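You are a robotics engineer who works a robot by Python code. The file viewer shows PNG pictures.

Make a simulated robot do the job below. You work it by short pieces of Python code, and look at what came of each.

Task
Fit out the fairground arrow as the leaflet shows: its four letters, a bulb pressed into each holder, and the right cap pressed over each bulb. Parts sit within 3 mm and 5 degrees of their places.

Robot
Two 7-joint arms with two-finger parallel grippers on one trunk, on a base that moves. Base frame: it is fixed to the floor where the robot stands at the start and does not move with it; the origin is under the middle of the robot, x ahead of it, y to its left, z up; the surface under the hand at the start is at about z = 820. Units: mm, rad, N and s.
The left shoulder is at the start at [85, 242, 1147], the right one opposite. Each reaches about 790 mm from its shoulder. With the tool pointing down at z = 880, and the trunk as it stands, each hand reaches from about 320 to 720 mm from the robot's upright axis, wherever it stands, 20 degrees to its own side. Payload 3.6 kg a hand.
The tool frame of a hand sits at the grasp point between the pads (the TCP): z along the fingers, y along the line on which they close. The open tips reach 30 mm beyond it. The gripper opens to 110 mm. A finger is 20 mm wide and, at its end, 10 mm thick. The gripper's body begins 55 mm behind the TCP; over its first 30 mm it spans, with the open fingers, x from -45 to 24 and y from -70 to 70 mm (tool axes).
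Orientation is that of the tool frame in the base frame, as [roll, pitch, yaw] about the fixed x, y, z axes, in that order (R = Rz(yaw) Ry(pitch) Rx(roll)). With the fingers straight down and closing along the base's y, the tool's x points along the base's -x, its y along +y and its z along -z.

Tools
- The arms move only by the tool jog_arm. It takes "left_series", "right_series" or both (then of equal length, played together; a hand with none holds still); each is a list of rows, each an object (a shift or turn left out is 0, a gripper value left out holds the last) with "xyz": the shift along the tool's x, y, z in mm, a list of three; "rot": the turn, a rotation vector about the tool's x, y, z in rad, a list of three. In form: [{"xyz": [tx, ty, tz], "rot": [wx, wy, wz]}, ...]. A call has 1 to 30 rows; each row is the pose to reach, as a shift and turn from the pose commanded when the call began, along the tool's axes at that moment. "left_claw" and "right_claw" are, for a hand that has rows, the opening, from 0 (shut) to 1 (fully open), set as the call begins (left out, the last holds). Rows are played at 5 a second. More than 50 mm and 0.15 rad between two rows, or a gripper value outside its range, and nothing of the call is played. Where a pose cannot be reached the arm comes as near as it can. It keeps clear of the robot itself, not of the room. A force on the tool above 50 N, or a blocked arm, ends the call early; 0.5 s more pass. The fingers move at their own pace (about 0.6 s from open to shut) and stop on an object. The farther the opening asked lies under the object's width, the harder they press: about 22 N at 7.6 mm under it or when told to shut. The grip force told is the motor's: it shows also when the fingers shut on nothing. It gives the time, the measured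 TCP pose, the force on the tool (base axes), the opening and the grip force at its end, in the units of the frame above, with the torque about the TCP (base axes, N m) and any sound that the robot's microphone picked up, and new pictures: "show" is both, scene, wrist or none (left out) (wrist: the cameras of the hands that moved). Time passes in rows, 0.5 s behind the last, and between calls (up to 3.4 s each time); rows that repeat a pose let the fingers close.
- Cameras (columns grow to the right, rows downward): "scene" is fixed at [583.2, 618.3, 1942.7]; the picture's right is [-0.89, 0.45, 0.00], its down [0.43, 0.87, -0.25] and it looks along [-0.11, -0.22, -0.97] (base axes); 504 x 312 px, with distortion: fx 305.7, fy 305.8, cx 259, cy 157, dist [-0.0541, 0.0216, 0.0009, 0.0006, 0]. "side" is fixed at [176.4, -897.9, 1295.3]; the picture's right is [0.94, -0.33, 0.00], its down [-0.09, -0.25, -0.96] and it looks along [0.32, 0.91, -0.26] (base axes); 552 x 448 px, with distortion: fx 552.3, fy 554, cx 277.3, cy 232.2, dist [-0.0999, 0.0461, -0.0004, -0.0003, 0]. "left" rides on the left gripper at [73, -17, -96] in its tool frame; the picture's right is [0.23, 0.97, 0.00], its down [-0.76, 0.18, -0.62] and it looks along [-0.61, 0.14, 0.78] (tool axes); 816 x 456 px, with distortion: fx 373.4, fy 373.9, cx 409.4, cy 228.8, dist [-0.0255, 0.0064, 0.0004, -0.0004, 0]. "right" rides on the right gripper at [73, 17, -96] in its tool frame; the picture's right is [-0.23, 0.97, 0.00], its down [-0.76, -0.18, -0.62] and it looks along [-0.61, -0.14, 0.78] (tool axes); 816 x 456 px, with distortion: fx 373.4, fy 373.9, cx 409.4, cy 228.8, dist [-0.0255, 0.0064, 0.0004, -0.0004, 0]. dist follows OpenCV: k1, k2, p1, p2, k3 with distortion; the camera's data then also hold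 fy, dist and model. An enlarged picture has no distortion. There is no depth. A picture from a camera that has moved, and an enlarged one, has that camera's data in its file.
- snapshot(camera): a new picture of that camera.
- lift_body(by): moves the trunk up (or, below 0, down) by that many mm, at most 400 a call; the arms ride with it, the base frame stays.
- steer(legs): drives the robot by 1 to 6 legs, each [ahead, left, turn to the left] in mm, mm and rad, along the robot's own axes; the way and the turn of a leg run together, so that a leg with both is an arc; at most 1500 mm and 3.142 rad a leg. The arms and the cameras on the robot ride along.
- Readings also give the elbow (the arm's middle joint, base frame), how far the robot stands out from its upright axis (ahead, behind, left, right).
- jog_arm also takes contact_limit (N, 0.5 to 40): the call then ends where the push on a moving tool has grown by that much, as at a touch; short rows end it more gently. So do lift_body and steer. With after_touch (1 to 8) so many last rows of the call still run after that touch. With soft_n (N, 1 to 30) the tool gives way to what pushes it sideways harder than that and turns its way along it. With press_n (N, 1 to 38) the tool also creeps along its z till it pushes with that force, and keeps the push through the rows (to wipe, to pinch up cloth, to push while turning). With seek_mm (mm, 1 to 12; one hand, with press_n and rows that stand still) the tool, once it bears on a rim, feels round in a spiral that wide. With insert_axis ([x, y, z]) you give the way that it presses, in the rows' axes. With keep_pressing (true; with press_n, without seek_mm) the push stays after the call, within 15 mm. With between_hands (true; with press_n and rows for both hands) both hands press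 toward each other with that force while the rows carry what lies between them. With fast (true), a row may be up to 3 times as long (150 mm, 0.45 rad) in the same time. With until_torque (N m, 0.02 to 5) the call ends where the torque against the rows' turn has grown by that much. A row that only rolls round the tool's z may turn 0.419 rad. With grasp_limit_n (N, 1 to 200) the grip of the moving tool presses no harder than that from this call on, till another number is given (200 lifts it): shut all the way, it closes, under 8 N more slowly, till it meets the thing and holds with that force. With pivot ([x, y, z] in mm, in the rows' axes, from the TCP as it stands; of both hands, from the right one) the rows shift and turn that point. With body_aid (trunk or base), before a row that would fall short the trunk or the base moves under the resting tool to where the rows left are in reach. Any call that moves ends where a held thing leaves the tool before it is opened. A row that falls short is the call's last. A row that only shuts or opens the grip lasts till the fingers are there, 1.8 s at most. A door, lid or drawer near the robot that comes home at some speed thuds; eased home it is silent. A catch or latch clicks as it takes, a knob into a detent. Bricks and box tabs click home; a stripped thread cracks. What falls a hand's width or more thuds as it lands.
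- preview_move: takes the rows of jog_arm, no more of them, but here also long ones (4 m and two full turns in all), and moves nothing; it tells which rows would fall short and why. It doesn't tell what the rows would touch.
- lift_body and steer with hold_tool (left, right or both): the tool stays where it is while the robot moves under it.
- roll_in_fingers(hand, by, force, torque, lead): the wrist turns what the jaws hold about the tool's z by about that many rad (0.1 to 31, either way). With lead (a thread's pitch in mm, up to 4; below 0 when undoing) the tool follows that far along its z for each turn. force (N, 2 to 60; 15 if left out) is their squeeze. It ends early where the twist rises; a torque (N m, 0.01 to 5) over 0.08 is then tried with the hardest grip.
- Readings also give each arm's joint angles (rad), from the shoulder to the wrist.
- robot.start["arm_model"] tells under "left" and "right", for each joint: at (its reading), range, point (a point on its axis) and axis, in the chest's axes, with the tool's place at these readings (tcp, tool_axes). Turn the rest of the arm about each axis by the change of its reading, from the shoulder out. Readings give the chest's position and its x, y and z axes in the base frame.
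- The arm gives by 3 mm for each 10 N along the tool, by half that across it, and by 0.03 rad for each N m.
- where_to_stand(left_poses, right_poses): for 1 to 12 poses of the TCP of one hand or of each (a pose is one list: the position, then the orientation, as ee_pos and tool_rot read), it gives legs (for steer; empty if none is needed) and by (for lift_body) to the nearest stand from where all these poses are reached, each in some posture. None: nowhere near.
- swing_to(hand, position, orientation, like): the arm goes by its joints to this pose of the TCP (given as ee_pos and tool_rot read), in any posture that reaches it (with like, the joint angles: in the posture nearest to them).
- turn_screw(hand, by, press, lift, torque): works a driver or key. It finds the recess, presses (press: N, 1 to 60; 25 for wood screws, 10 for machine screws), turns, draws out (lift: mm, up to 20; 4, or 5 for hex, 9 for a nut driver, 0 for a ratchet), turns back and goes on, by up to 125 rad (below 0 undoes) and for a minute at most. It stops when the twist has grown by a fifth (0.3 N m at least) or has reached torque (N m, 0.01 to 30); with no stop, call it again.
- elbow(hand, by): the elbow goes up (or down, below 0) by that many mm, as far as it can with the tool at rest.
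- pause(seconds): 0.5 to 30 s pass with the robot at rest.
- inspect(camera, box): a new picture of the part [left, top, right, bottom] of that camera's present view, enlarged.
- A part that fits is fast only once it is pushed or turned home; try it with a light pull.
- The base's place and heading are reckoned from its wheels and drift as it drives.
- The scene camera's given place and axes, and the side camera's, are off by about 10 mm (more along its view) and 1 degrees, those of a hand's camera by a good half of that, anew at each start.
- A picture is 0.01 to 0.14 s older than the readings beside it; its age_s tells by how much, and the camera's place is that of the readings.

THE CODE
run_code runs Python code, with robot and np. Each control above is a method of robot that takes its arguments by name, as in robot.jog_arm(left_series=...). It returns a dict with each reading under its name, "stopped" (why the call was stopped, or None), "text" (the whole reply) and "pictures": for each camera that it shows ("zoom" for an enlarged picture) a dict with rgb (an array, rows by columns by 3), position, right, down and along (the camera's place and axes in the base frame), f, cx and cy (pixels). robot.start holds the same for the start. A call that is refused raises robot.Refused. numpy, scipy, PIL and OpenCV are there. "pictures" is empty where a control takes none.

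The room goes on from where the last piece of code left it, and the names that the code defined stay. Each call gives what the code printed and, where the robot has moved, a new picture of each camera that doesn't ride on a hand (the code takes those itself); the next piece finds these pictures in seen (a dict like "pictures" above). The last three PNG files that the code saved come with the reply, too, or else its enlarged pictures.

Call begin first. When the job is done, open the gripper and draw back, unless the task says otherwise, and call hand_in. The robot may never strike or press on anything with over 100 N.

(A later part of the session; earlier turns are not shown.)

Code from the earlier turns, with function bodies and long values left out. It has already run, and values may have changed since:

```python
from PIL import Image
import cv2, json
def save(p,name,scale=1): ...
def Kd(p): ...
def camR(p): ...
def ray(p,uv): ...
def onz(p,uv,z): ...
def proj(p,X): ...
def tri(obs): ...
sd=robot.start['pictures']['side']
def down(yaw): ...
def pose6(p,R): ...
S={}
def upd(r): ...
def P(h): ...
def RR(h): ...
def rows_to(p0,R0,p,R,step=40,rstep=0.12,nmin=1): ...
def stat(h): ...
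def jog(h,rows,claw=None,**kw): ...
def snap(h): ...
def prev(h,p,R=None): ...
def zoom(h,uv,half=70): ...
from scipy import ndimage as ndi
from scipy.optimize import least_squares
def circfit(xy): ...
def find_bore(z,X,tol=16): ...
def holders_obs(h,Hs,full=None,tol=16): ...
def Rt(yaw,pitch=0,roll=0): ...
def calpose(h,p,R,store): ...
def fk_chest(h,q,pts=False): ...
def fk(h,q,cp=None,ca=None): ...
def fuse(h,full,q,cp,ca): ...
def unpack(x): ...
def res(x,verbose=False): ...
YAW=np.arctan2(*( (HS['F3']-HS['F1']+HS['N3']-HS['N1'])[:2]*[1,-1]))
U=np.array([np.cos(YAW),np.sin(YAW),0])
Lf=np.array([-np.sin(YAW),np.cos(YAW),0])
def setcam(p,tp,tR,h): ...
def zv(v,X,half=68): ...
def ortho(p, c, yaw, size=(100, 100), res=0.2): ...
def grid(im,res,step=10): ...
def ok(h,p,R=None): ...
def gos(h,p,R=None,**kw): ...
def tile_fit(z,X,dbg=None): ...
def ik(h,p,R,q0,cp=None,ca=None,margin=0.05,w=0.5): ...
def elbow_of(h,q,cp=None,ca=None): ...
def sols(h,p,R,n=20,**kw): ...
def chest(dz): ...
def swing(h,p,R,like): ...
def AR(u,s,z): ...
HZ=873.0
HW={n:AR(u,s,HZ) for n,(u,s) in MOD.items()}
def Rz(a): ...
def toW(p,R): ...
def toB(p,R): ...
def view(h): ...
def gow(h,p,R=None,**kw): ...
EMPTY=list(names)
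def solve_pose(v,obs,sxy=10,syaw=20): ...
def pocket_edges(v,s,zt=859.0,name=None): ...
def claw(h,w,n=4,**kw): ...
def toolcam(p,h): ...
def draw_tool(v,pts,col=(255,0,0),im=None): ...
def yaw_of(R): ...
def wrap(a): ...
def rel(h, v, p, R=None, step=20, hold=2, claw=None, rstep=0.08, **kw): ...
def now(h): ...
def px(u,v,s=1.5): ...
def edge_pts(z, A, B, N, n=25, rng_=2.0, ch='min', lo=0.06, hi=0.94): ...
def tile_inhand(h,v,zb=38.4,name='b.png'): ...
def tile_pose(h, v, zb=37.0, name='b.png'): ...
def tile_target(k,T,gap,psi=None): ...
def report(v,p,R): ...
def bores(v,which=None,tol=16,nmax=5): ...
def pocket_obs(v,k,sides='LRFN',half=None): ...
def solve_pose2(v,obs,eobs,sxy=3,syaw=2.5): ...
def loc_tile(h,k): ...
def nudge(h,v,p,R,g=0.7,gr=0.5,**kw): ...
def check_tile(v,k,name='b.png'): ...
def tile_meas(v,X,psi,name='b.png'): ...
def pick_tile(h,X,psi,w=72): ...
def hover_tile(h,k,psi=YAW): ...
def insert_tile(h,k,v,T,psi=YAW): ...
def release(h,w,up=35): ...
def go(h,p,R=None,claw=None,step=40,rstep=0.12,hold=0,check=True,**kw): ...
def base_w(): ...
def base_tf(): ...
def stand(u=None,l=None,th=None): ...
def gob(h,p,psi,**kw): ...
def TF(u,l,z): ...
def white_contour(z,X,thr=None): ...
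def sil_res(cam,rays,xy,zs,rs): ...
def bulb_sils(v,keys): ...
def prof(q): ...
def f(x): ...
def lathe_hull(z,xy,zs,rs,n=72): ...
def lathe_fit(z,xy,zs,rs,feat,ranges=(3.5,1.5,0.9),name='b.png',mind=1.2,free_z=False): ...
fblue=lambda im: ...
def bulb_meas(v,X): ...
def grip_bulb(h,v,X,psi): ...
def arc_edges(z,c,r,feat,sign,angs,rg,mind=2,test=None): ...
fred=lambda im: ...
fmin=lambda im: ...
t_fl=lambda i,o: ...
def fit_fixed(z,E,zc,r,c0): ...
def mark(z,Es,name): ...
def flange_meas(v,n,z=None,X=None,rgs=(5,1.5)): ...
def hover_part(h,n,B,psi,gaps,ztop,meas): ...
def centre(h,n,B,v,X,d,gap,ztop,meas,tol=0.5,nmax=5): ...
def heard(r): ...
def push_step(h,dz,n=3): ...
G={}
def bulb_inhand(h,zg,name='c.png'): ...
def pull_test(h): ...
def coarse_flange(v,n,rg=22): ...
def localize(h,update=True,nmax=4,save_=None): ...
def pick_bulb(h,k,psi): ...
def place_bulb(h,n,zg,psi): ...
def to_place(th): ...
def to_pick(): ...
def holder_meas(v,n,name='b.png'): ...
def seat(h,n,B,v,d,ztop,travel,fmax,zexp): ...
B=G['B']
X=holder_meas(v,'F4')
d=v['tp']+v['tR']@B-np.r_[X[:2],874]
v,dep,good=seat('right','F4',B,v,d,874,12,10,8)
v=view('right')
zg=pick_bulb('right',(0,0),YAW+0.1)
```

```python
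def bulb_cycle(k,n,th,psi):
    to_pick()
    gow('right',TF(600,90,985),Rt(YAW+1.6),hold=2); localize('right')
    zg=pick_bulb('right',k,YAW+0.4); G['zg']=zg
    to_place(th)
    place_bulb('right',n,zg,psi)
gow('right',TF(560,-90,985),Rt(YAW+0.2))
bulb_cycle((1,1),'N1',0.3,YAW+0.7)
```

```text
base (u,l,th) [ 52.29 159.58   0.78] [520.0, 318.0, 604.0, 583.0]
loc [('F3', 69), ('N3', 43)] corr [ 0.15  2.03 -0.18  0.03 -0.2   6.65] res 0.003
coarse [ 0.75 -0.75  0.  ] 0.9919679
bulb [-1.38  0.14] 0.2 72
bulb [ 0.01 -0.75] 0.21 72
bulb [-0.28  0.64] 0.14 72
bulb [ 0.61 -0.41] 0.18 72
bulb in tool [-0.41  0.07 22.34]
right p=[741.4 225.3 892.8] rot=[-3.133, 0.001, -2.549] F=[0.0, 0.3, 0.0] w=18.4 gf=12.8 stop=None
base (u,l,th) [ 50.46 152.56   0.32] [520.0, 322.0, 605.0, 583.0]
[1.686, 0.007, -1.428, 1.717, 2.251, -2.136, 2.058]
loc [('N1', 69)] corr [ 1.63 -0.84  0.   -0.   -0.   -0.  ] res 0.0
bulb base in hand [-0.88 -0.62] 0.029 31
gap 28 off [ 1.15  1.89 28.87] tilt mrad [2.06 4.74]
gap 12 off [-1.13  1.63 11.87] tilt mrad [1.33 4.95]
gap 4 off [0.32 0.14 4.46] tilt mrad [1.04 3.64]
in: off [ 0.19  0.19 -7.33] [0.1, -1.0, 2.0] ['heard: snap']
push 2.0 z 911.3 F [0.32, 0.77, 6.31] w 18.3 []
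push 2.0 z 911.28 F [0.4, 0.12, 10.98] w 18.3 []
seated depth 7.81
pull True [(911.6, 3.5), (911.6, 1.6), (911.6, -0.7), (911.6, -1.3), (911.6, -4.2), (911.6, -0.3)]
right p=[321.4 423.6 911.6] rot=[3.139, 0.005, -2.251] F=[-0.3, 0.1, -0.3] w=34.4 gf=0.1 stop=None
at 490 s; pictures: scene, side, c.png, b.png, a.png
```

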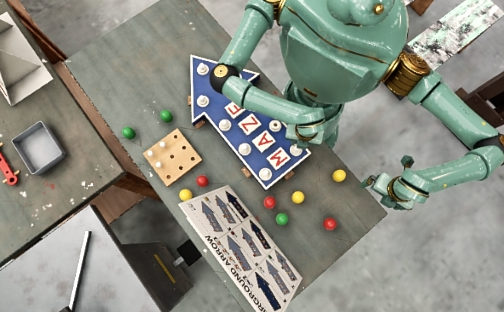

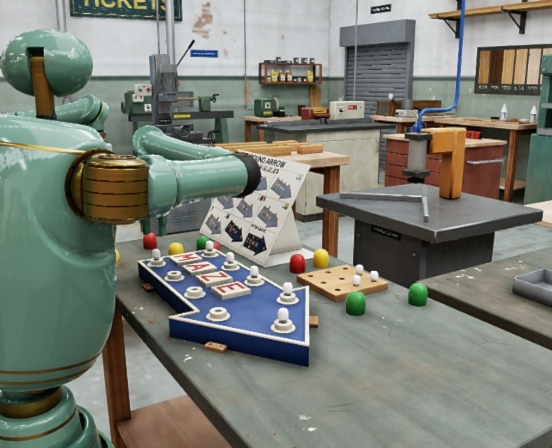

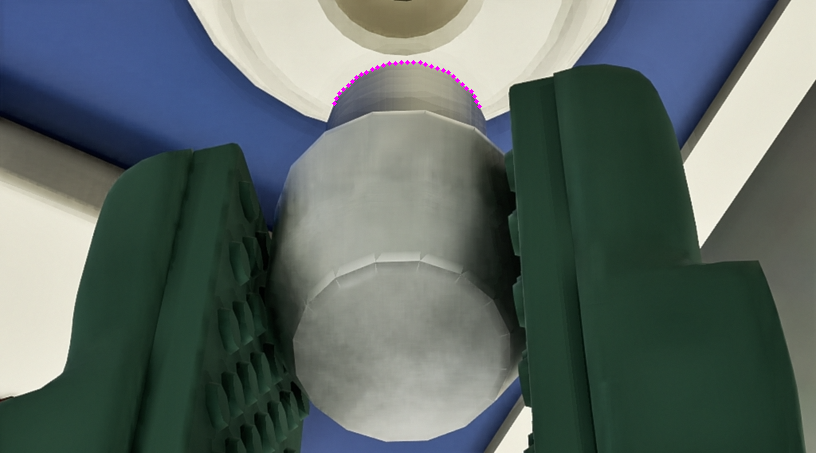

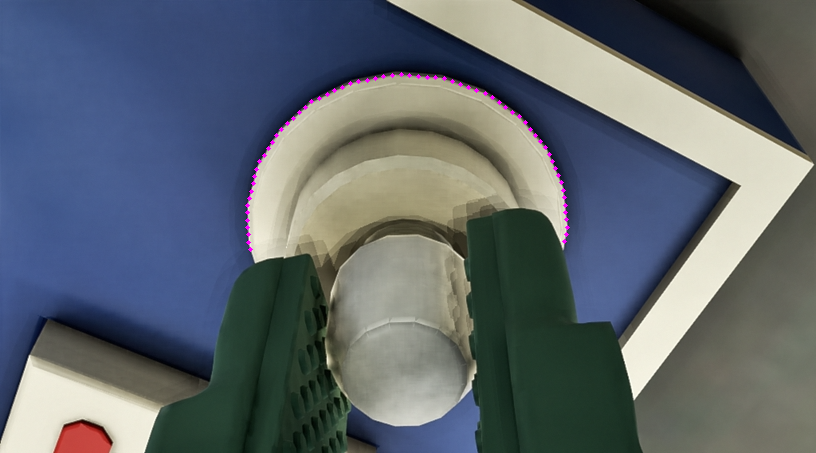

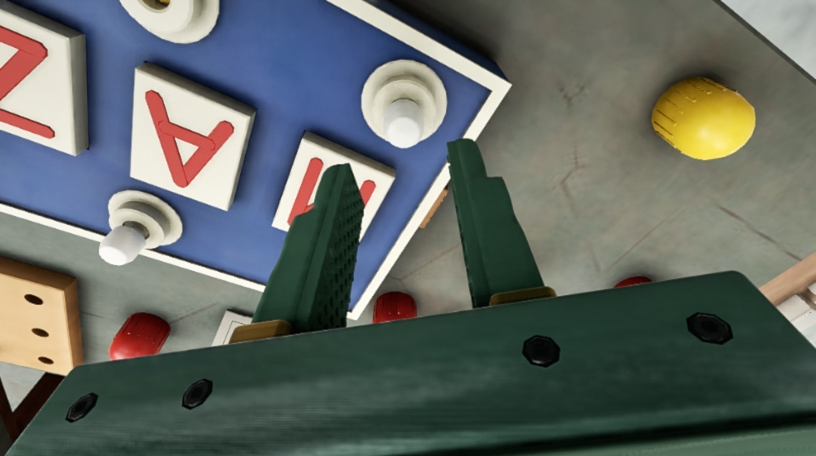

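```python
bulb_cycle((2,1),'N2',0.15,YAW+0.6)
```

```text
base (u,l,th) [ 50.56 156.65   0.79] [524.0, 318.0, 604.0, 582.0]
loc [('F3', 69), ('N3', 44)] corr [-1.5  -0.64 -0.54  0.07 -0.55 -1.15] res 0.008
coarse [ 1.25 -1.25  0.  ] 0.9919679
bulb [-1.42 -0.  ] 0.19 72
bulb [0.34 0.08] 0.21 72
bulb [-0.77  0.22] 0.18 72
bulb [ 0.24 -0.14] 0.13 72
bulb in tool [ 0.36 -0.05 22.23]
right p=[795.8 239.3 894.7] rot=[-3.138, 0.0, -2.545] F=[1.0, 0.3, -0.3] w=18.3 gf=13.5 stop=None
base (u,l,th) [ 52.04 158.21   0.19] [523.0, 322.0, 605.0, 579.0]
[1.745, 0.218, -1.477, 2.044, 2.271, -2.033, 2.1]
loc [('N2', 69), ('N1', 69)] corr [  2.23  -3.26  -0.18  -0.12  -0.03 -15.38] res 0.003
bulb base in hand [-0.12 -0.6 ] 0.041 24
gap 28 off [ 0.96  0.86 27.73] tilt mrad [4.64 0.13]
gap 12 off [-0.18  0.76 12.46] tilt mrad [ 5.17 -0.11]
gap 4 off [ 1.   -1.03  4.12] tilt mrad [ 4.9  -0.45]
centre: off [ 0.64 -0.1   3.1 ]
centre: off [0.07 0.56 3.1 ]
centre: off [-0.1   0.53  3.28]
centre: off [-0.33 -0.56  2.3 ]
centre: off [-0.7   0.23  1.16]
in: off [ 0.18  0.11 -7.12] [-0.2, 1.1, 3.1] ['heard: snap']
push 2.0 z 912.05 F [-0.2, -0.96, 6.62] w 18.3 []
push 2.0 z 912.05 F [0.49, 0.36, 11.53] w 18.3 []
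seated depth 7.12
pull True [(911.9, 3.3), (911.9, 0.8), (911.9, -3.6), (911.9, 3.8)]
right p=[344. 309. 912.] rot=[-3.141, 0.003, -2.341] F=[0.6, 0.4, 0.2] w=34.4 gf=0.0 stop=None
at 537 s; pictures: scene, side, c.png, b.png, a.png
```

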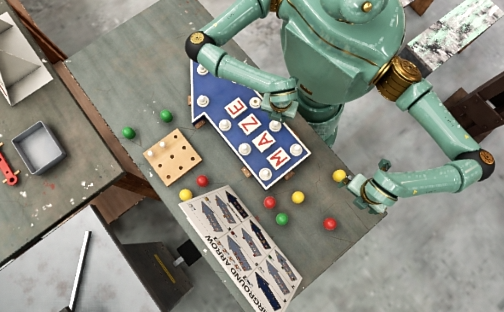

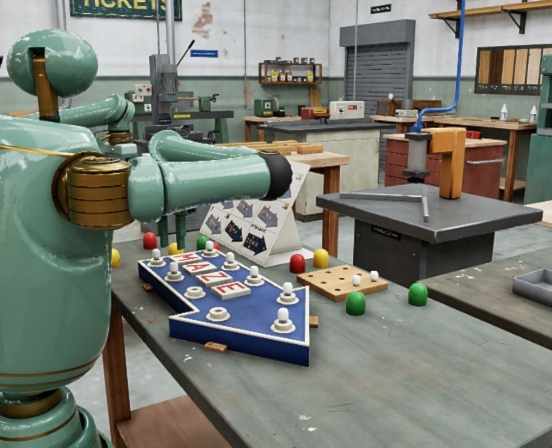

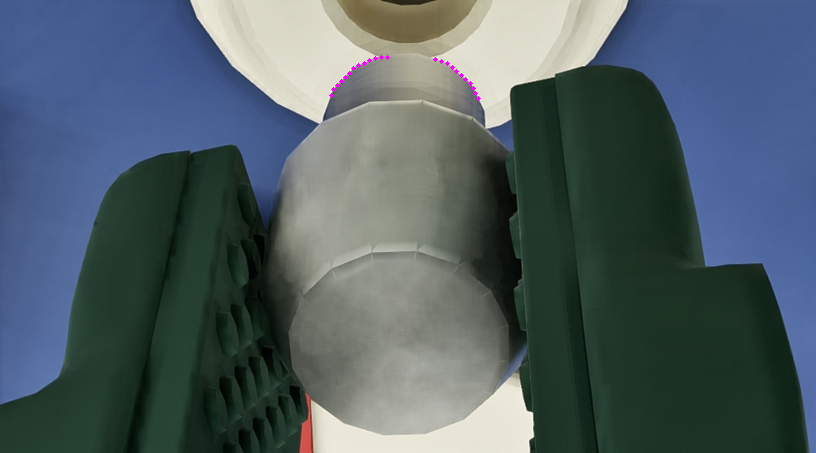

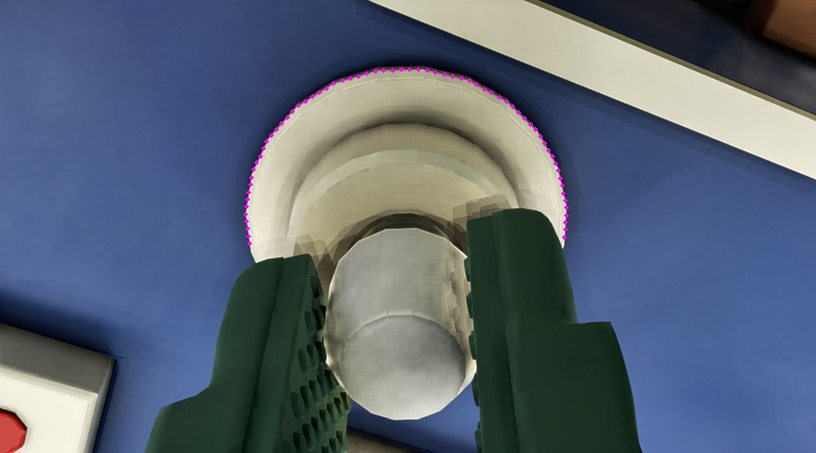

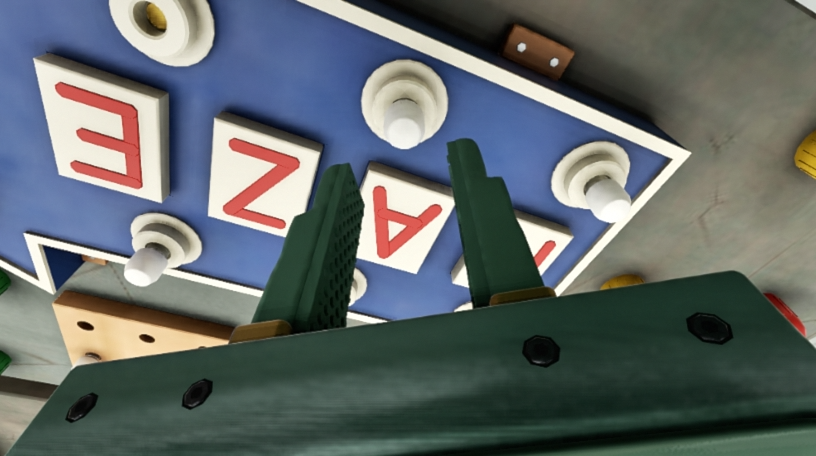

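```python
bulb_cycle((2,0),'N3',-0.05,YAW+0.5)
```

```text
base (u,l,th) [ 49.26 160.71   0.77] [524.0, 317.0, 604.0, 579.0]
loc [('F3', 69), ('N3', 42)] corr [-0.39  4.61 -0.2   0.03 -0.23  8.83] res 0.003
coarse [0.25 1.75 0.  ] 0.99437755
bulb [-1.4   0.06] 0.18 72
bulb [ 0.81 -0.52] 0.2 72
bulb [-0.52 -0.45] 0.18 72
bulb [ 0.36 -0.65] 0.16 72
bulb in tool [ 1.48 -0.33 20.25]
bulb [-0.07 -0.08] 0.18 72
bulb in tool [ 0.95  0.17 22.04]
right p=[804.  190.2 893.7] rot=[3.14, -0.005, -2.541] F=[-0.1, -0.2, -0.7] w=18.6 gf=13.0 stop=None
base (u,l,th) [ 51.35 159.28  -0.04] [514.0, 321.0, 605.0, 583.0]
[1.772, 0.333, -1.492, 2.154, 2.279, -2.009, 1.944]
loc [('N3', 69), ('N2', 69)] corr [ -0.45  -3.35  -0.12  -0.07  -0.02 -14.09] res 0.002
bulb base in hand [ 0.32 -0.72] 0.04 24
gap 28 off [-0.21 -0.82 28.62] tilt mrad [ 1.18 -1.81]
gap 12 off [-0.   -0.66 12.1 ] tilt mrad [ 2.19 -2.01]
gap 4 off [ 0.11 -1.17  4.5 ] tilt mrad [ 0.98 -2.61]
centre: off [ 0.03 -0.31  3.01]
in: off [ 0.85  0.4  -9.06] [0.1, 0.9, 1.0] ['heard: snap']
push 2.0 z 909.56 F [-1.25, 3.28, 6.8] w 18.5 []
push 2.0 z 909.51 F [0.41, 1.13, 12.19] w 18.5 []
seated depth 8.9
pull True [(909.6, 3.5), (909.6, 1.1), (909.6, 1.4), (909.6, -1.6), (909.6, -4.7), (909.6, 0.9)]
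right p=[369.4 194.3 909.3] rot=[-3.141, 0.002, -2.436] F=[-0.1, -0.5, 0.1] w=34.4 gf=0.1 stop=None
at 584 s; pictures: scene, side, c.png, b.png, a.png
```

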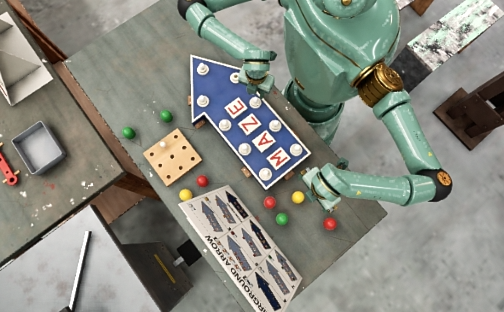

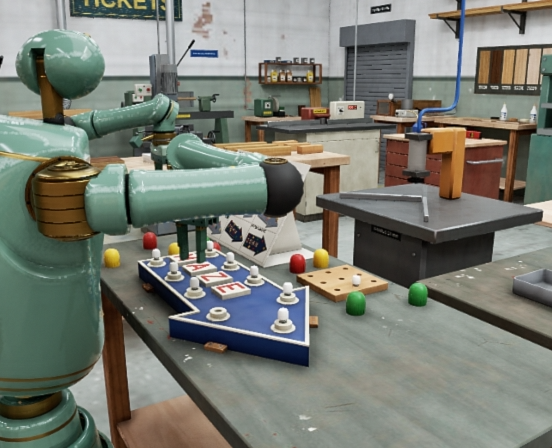

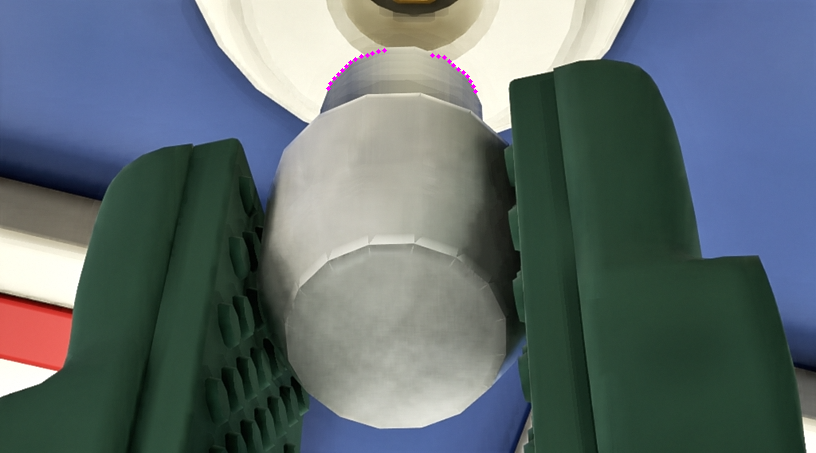

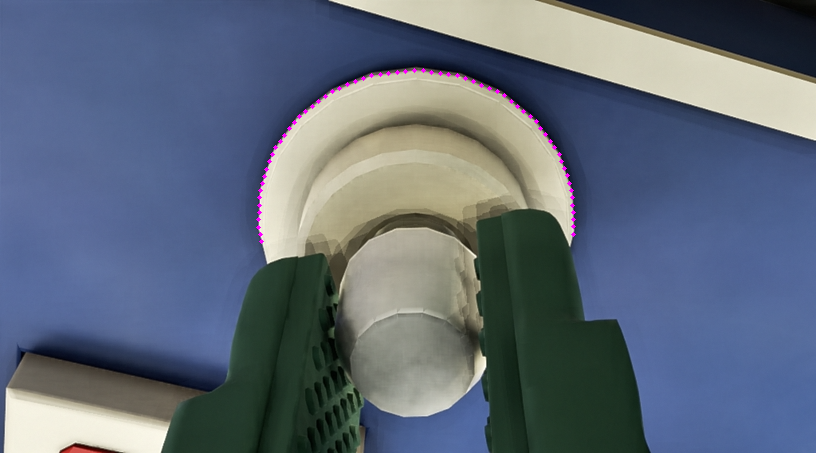

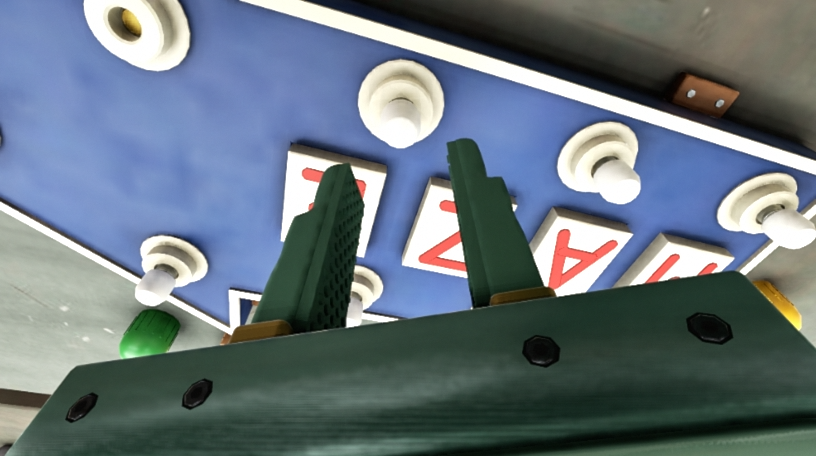

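```python
bulb_cycle((1,0),'N4',-0.3,YAW+0.2)
```

```text
base (u,l,th) [ 51.64 156.4    0.77] [526.0, 316.0, 604.0, 579.0]
loc [('F3', 69), ('N3', 43)] corr [-0.43  7.1  -0.26  0.05 -0.3  17.51] res 0.004
coarse [-0.25  0.25  0.  ] 0.9935743
bulb [-1.41 -0.27] 0.24 72
bulb [0.23 0.13] 0.2 72
bulb [ 0.01 -0.41] 0.21 72
bulb [ 0.19 -0.5 ] 0.15 72
bulb in tool [ 1.86  0.17 22.23]
bulb [0.27 0.14] 0.21 72
bulb in tool [ 0.61 -0.39 22.25]
right p=[749.3 175.7 894. ] rot=[3.14, 0.001, -2.542] F=[0.5, -0.2, -0.2] w=18.2 gf=13.4 stop=None
base (u,l,th) [ 53.9  153.36  -0.29] [525.0, 319.0, 604.0, 581.0]
[1.689, 0.471, -1.401, 2.145, 2.316, -2.131, 1.916]
loc [('N4', 69), ('N3', 69), ('T', 69)] corr [ -2.14  -5.8    0.41   0.87   0.33 -20.84] res 0.021
bulb base in hand [ 0.3 -0.8] 0.068 23
gap 28 off [-1.65 -1.59 24.98] tilt mrad [-0.39  0.13]
gap 12 off [-0.81 -0.06 11.64] tilt mrad [-0.34  0.04]
gap 4 off [-0.71  0.6   5.41] tilt mrad [-0.43 -1.62]
centre: off [-0.03 -0.18  3.06]
in: off [ 0.28  0.09 -7.53] [3.9, 1.2, -1.2] ['heard: snap']
push 2.0 z 911.68 F [3.72, 0.37, 3.86] w 18.2 []
push 2.0 z 911.63 F [4.0, 2.59, 8.27] w 18.2 []
push 2.0 z 910.99 F [5.31, 1.33, 13.28] w 18.2 []
seated depth 8.32
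pull True [(911.0, 4.1), (911.0, 4.2), (911.1, 1.4), (911.0, -3.9), (911.0, 1.4)]
right p=[390.4  65.7 911.2] rot=[-3.138, 0.006, -2.728] F=[-0.4, 0.3, 0.3] w=34.3 gf=0.0 stop=None
at 631 s; pictures: scene, side, c.png, b.png, a.png
```

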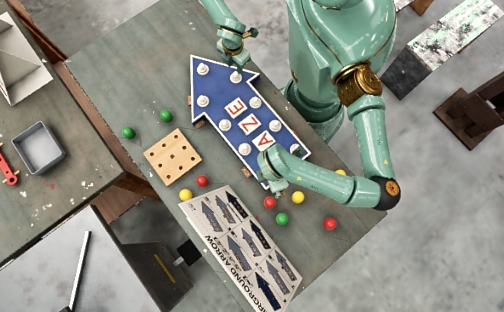

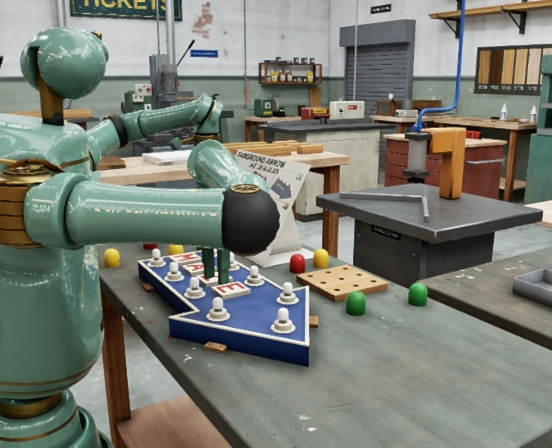

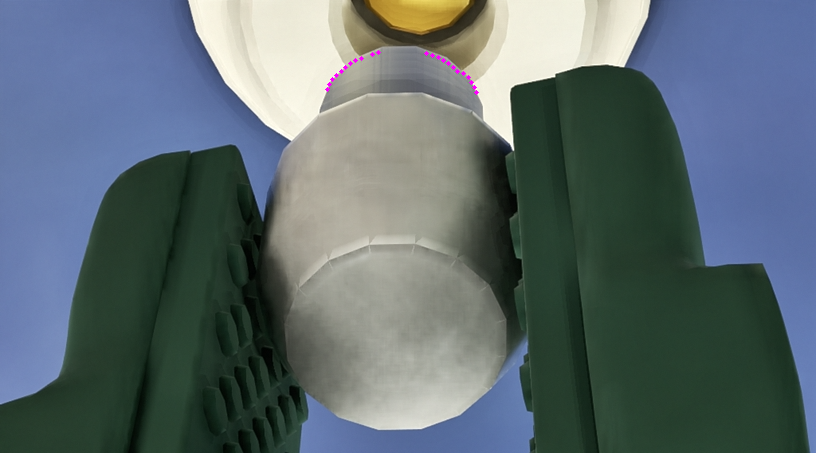

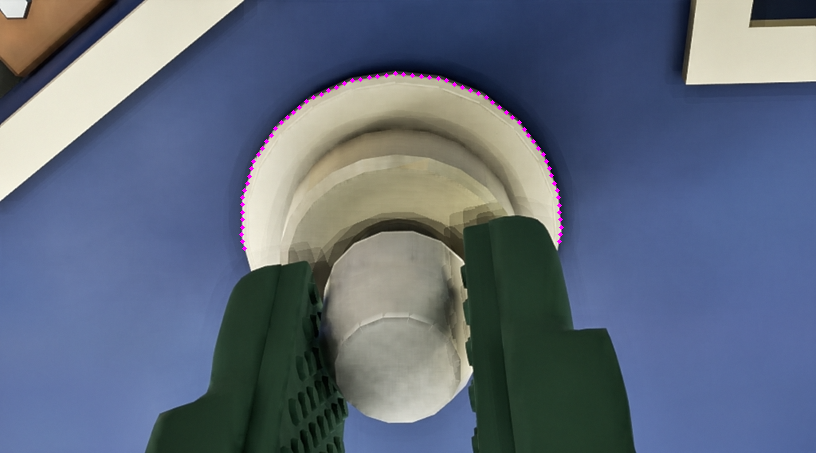

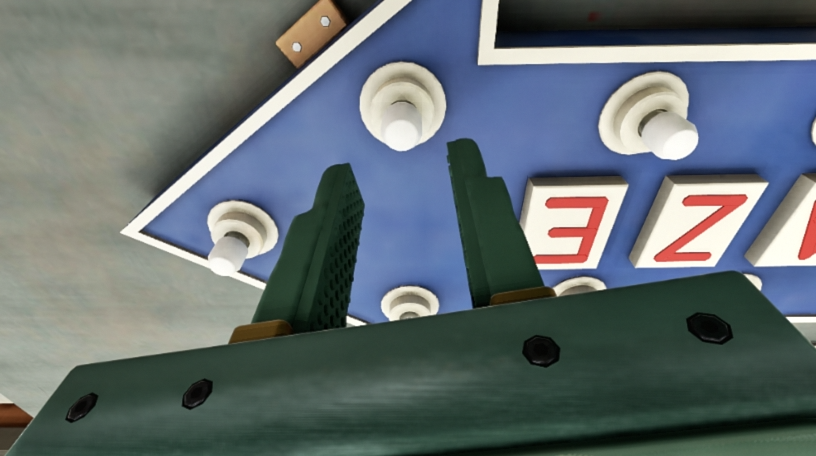

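```python
gow('right',TF(470,-60,985),Rt(YAW+0.0))
to_pick()
gow('right',TF(600,90,985),Rt(YAW+1.6),hold=2); localize('right')
gow('right',TF(740,90,985),Rt(YAW+1.57),hold=2); vA=view('right'); save(vA,'a.png',1.5)
gow('right',TF(660,170,990),Rt(YAW+0.5),hold=2); vB=view('right'); save(vB,'b.png',1.5)
z=robot.inspect(camera='side',box=[130,215,330,375])['pictures']['zoom']; save(z,'c.png',2)
```

```text
base (u,l,th) [ 48.47 160.59   0.77] [520.0, 316.0, 605.0, 582.0]
loc [('F3', 69), ('N3', 42)] corr [-0.65  8.84 -0.44  0.08 -0.48 19.97] res 0.006
at 645 s; pictures: scene, side, a.png, b.png, c.png
```

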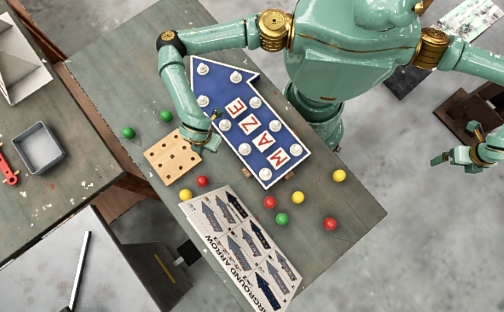

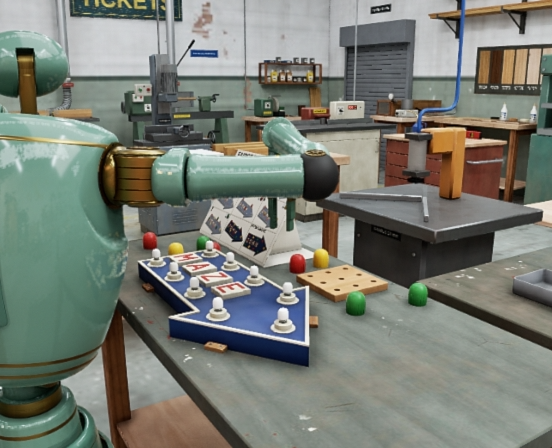

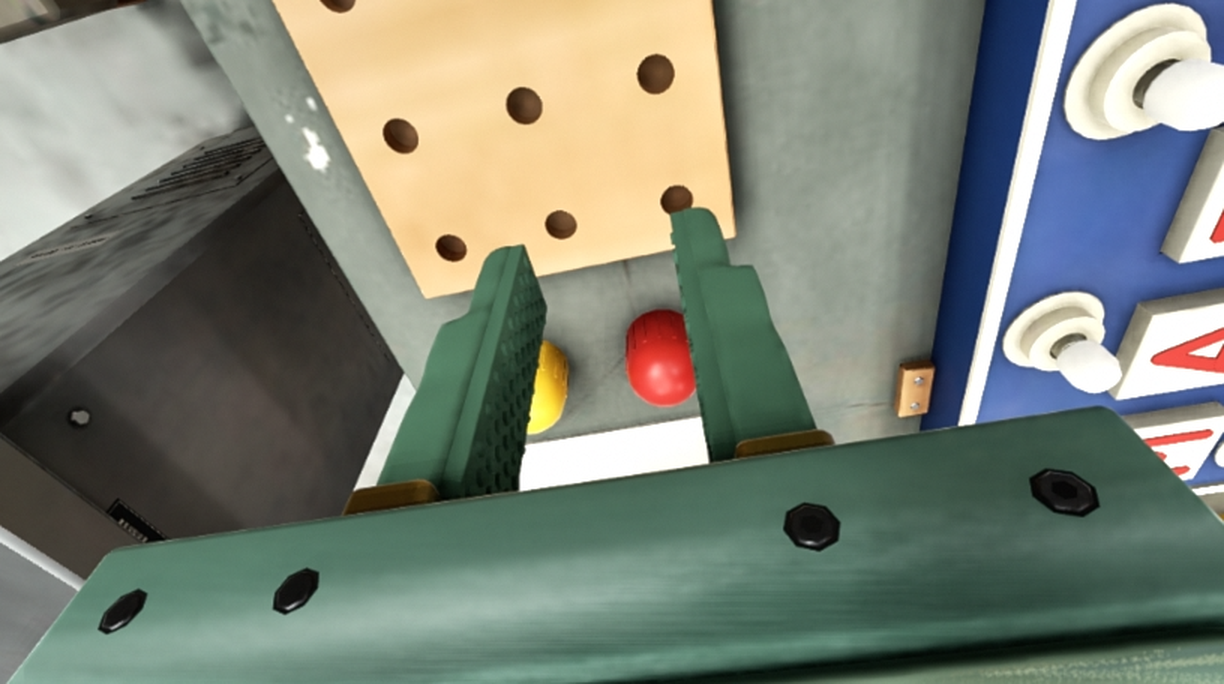

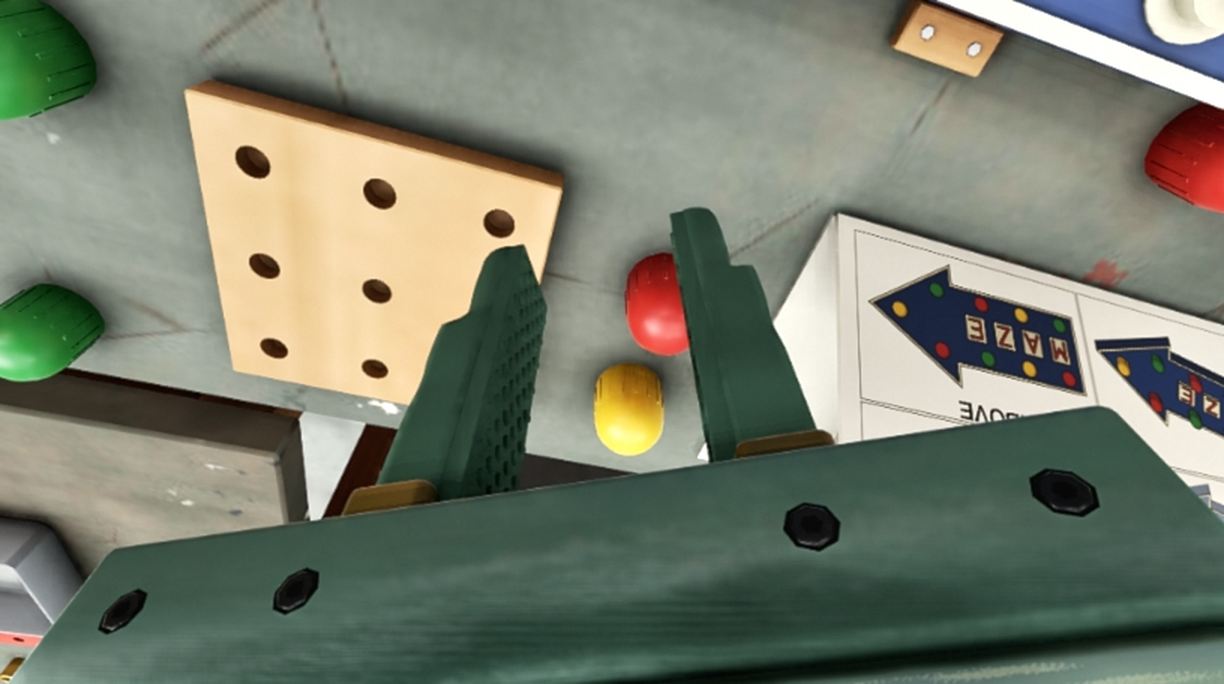

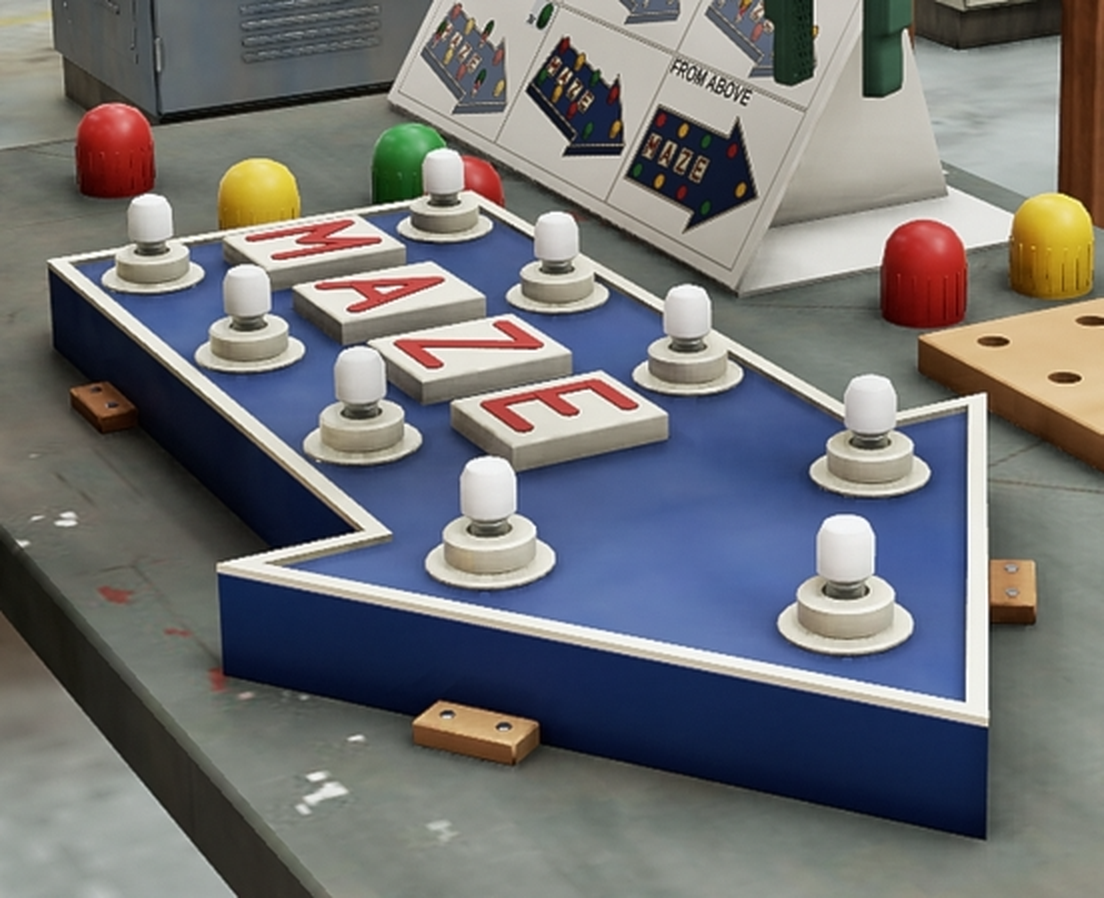

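```python
def tf(X): X=np.array(X); return np.array([X@U,X@Lf,X[2]])
c0=onz(vB,px(838,213),824); print('corner',tf(c0),'along',tf(onz(vB,px(1200,317),824)),'base plate',tf(onz(vA,px(600,432),822)))
lE=c0@Lf
def onl(p,uv,l):
    d=ray(p,uv)[0]; o=p['position']; return o+d*((l-o@Lf)/(d@Lf))
print('edge pt',tf(onl(vB,px(836,440),lE)),'top corner (side cam)',tf(onl(sd,(310,163),lE)),'bottom (side cam)',tf(onl(sd,(265,268),lE)))
claw('right',110,4)
def cfeat(col):
    return dict(r=lambda im:(im[...,0]-im[...,1])/(im.max(2)+25)*200,y=lambda im:(im[...,0]-im[...,2])/(im.max(2)+25)*200,g=lambda im:(im[...,1]-im[...,0])/(im.max(2)+25)*200)[col]
def cap_contour(z,X,col):
    f=cv2.GaussianBlur(cfeat(col)(z['rgb'].astype(np.float32)),(0,0),1.0); m=ndi.binary_fill_holes(f>dict(r=45,y=75,g=40)[col])
    lab,k=ndi.label(m); u=proj(z,X).round().astype(int); i=lab[u[1],u[0]]
    if i==0: return None
    return max(cv2.findContours((lab==i).astype(np.uint8),cv2.RETR_EXTERNAL,cv2.CHAIN_APPROX_NONE)[0],key=len)[:,0].astype(float)
CAP=dict(r3=TF(739,218,845),y3=TF(822,210,845),g2=TF(698,-67,845),g3=TF(848,-98,845),r1=TF(588,435,845),r2=TF(475,618,845),y1=TF(336,526,845),y2=TF(500,487,845),g1=TF(591,501,845))
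SIL=[];ims=[]
def grab(v,ks):
    for k in ks:
        z=zv(v,CAP[k],max(68,int(373*62/np.linalg.norm(CAP[k]-v['position'])))); c=cap_contour(z,CAP[k],k[0])
        SIL.append((k,z['position'],ray(z,c[::8]))); im=z['rgb'].copy(); cv2.polylines(im,[c.astype(np.int32)],True,(0,255,255),1); ims.append(im[:450,150:666])
grab(view('right'),['r3','y3'])
gow('right',TF(760,140,975),Rt(YAW+1.57),hold=2); grab(view('right'),['r3','y3'])
gow('right',TF(735,190,975),Rt(YAW+1.2),hold=2); grab(view('right'),['r3'])
Image.fromarray(np.hstack(ims[:3])).save('a.png'); Image.fromarray(np.hstack(ims[3:])).save('b.png')
def cprof(q):
    R,h1,H=q[:3]; t=np.linspace(0,np.pi/2,16)
    return np.r_[np.linspace(820,820+h1,10),820+h1+(H-h1)*np.sin(t)],np.r_[np.full(10,R),R*np.cos(t)**q[3]]
ks=['r3','y3']
def f(x):
    zs,rs=cprof(x[:4]); return np.concatenate([sil_res(c,r,x[4+2*ks.index(k):6+2*ks.index(k)],zs,rs) for k,c,r in SIL])
o=least_squares(f,np.r_[20,28,47,1,CAP['r3'][:2],CAP['y3'][:2]],bounds=([10,5,30,0.3]+[-2000]*4,[30,45,70,2]+[2000]*4),loss='cauchy',f_scale=0.3); print(o.x,np.median(abs(o.fun)))
CZ,CR=cprof(o.x[:4])
for i,k in enumerate(ks): CAP[k]=np.r_[o.x[4+2*i:6+2*i],845]; print(k,tf(CAP[k]))
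save(zoom('side',(308,262),46),'c.png',1.6)
```

```text
corner [676.11 290.22 824.  ] along [674.82 523.74 824.  ] base plate [794.56 291.27 822.  ]
edge pt [736.65 290.22 919.92] top corner (side cam) [ 824.11  290.22 1084.14] bottom (side cam) [683.27 290.22 814.84]
[ 20.31  26.62  50.76   1.16 678.05 374.56 753.33 394.41] 0.26191428596104677
r3 [741.97 222.54 845.  ]
y3 [819.74 226.01 845.  ]
at 650 s; pictures: scene, side, a.png, b.png, c.png
```

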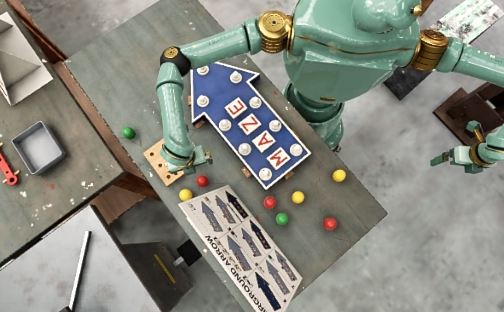

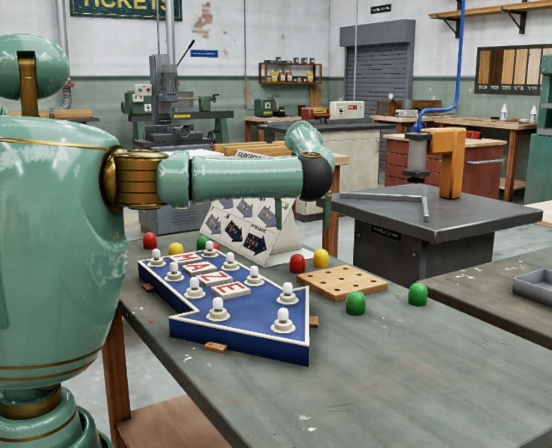

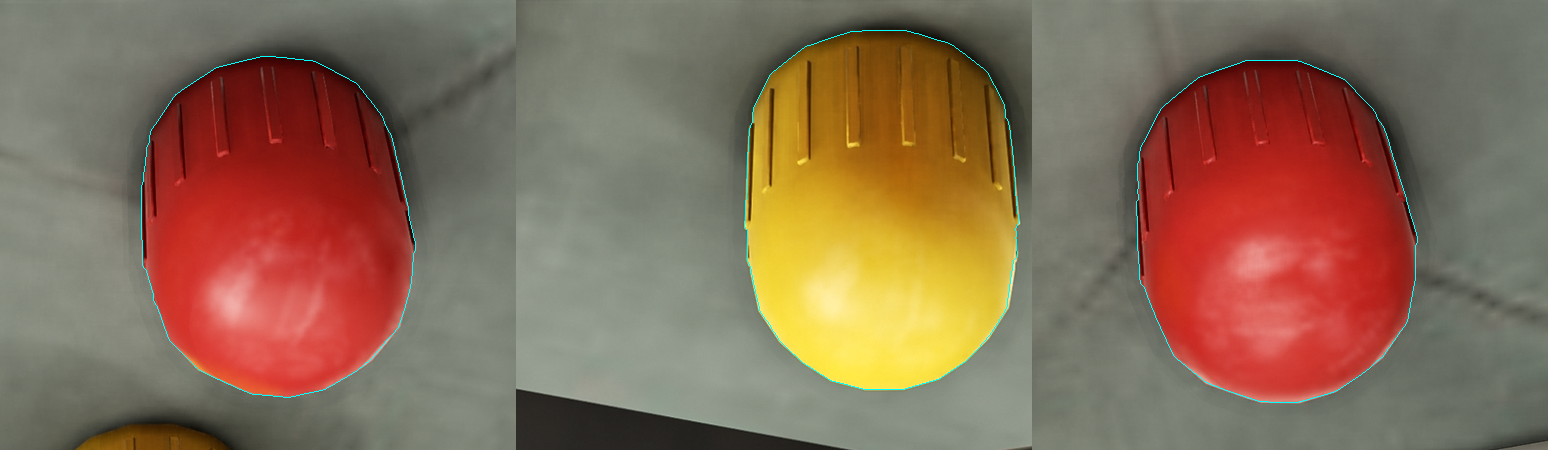

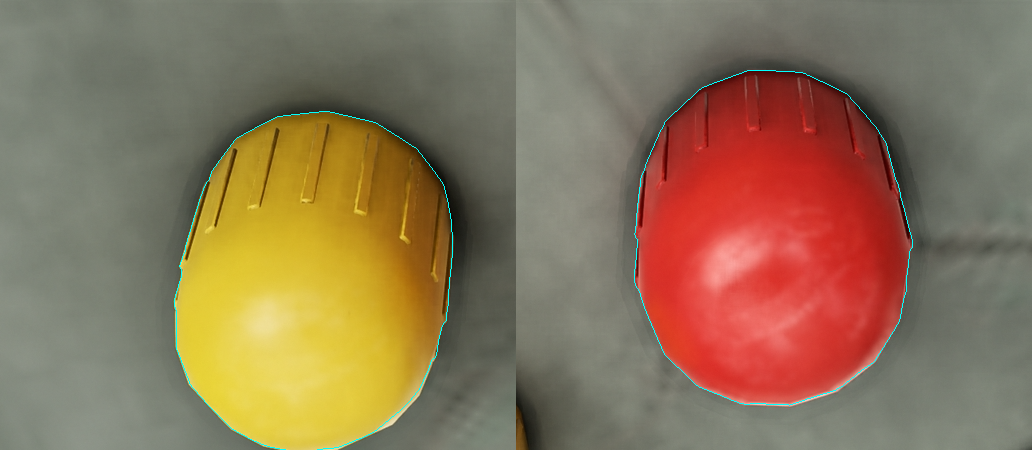

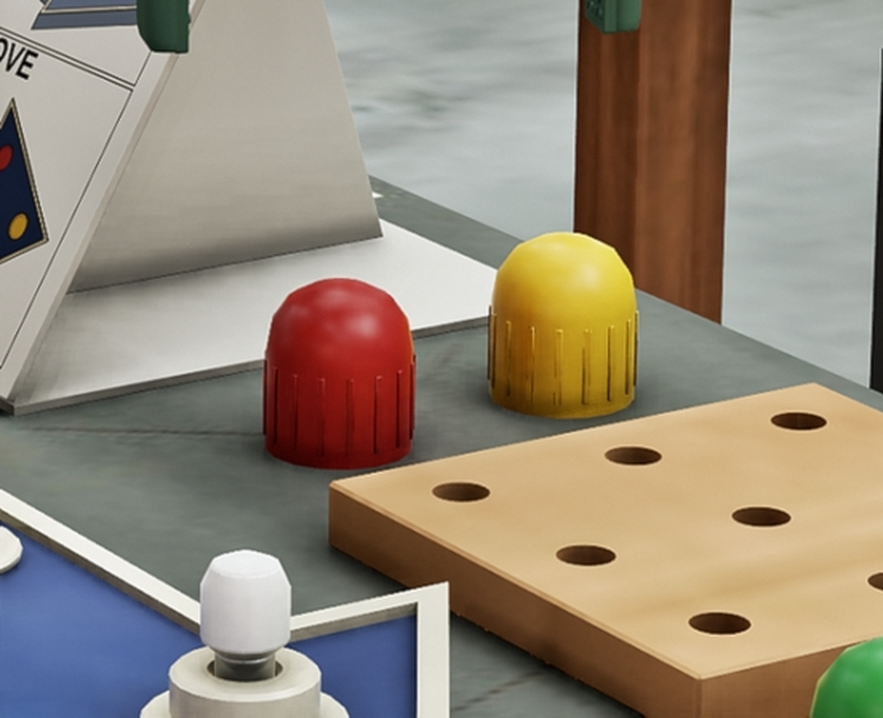

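```python
def cap_meas(v,k,X=None,name='b.png'):
    X=CAP[k] if X is None else X
    z=zv(v,X,max(68,int(373*66/np.linalg.norm(X-v['position'])))); c=cap_contour(z,X,k[0]); assert c is not None
    c=c[(c[:,0]>2)&(c[:,1]>2)&(c[:,0]<z['rgb'].shape[1]-3)&(c[:,1]<z['rgb'].shape[0]-3)]; rays=ray(z,c[::6]); xy=X[:2]
    for fs in (3,0.4):
        o=least_squares(lambda q:sil_res(z['position'],rays,q,CZ,CR),xy,loss='cauchy',f_scale=fs); xy=o.x
    e=np.median(abs(o.fun)); im=z['rgb'].copy(); cv2.polylines(im,[lathe_hull(z,xy,CZ,CR)[0].round().astype(np.int32)],True,(0,255,255),1); Image.fromarray(im).save(name)
    print('cap',k,xy-X[:2],round(e,2)); assert e<0.7
    return np.r_[xy,845]
def pick_cap(h,k,psi,tilt=0.0,w=56):
    R=Rt(psi,-tilt); X=CAP[k].copy(); claw(h,w+14,1)
    def tgt(X,z): return np.r_[X[:2],z-21]-R@[0,0,21]   # the pad point 21 mm past the TCP sits on the cap's axis
    gow(h,tgt(X,950),R,hold=2); print(S[h+'_joint angles']); v=view(h); X=cap_meas(v,k,X)
    nudge(h,v,tgt(X,908),R,g=0.9,step=12,claw=w/110); v=view(h); X=cap_meas(v,k,X)
    nudge(h,v,tgt(X,878),R,g=0.7,gr=0,step=8,contact_limit=4); assert not S['stopped']; v=view(h); X=cap_meas(v,k,X)
    for i in range(3):
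        nudge(h,v,tgt(X,859.5),R,g=0.7,gr=0,step=6,contact_limit=4); assert not S['stopped']; v=view(h); X=cap_meas(v,k,X); d=v['tR'].T@(tgt(X,859.5)-v['tp']); print('cap in tool',d)
        if abs(d[0])<1.5 and abs(d[1])<1.3 and abs(d[2])<2: break
    save(v,'c.png')
    claw(h,0,6,grasp_limit_n=20); assert 36<S[h+'_grip_width']<42,stat(h)
    v2=view(h); tp=(v['tp']+v2['tp'])/2; B=v2['tR'].T@(np.r_[X[:2],820]-tp); G['ax']=v2['tR'].T@np.array([0,0,1.])
    r=rel(h,v2,v2['tp']+[0,0,18],step=4,hold=0,contact_limit=8); print(stat(h),B); assert not S['stopped']
    gow(h,tgt(X,985),R,hold=1); return B
def cap_inhand(h,k,B,v=None,name='c.png'):
    v=v or view(h); C=v['tp']+v['tR']@B; z=zv(v,C+[0,0,14],150); a0=np.arctan2(*(z['position']-C)[1::-1]); c=C[:2]
    for rg in (3,1):
        E=arc_edges(z,np.r_[c,C[2]],19.85,cfeat(k[0]),-1,a0+np.linspace(-1.0,1.0,41),rg,mind=1.5); c,e=fit_fixed(z,E,C[2],19.85,c)
    cc,r,_=circfit(onz(z,E,C[2])[:,:2]); mark(z,[E],name); B2=v['tR'].T@(np.r_[c,C[2]]-v['tp']); print('cap rim in hand',B2,'was',B,'res',round(e,2),len(E),'free r',round(r,2)); assert e<0.2
    return B2
gow('right',TF(742,170,975),Rt(YAW+1.57,-0.2))
B=pick_cap('right','r3',YAW+1.57,0.2)
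v=view('right'); save(v,'a.png'); B=cap_inhand('right','r3',B,v,'b.png')
```

```text
[1.513, 1.227, -1.208, 1.553, 2.142, -1.827, 0.101]
cap r3 [-0.81  0.78] 0.17
cap r3 [ 1.06 -0.35] 0.24
cap r3 [-0.19 -0.45] 0.26
cap r3 [-0.56  0.41] 0.26
cap in tool [-1.02  0.45 -0.16]
right p=[678.4 361.8 875.1] rot=[3.137, 0.197, -1.37] F=[-0.1, 0.0, 0.1] w=37.7 gf=22.2 stop=None [ 2.66  0.41 39.17]
cap rim in hand [ 2.81 -0.73 39.13] was [ 2.66  0.41 39.17] res 0.08 41 free r 20.12
at 662 s; pictures: scene, side, c.png, a.png, b.png
```

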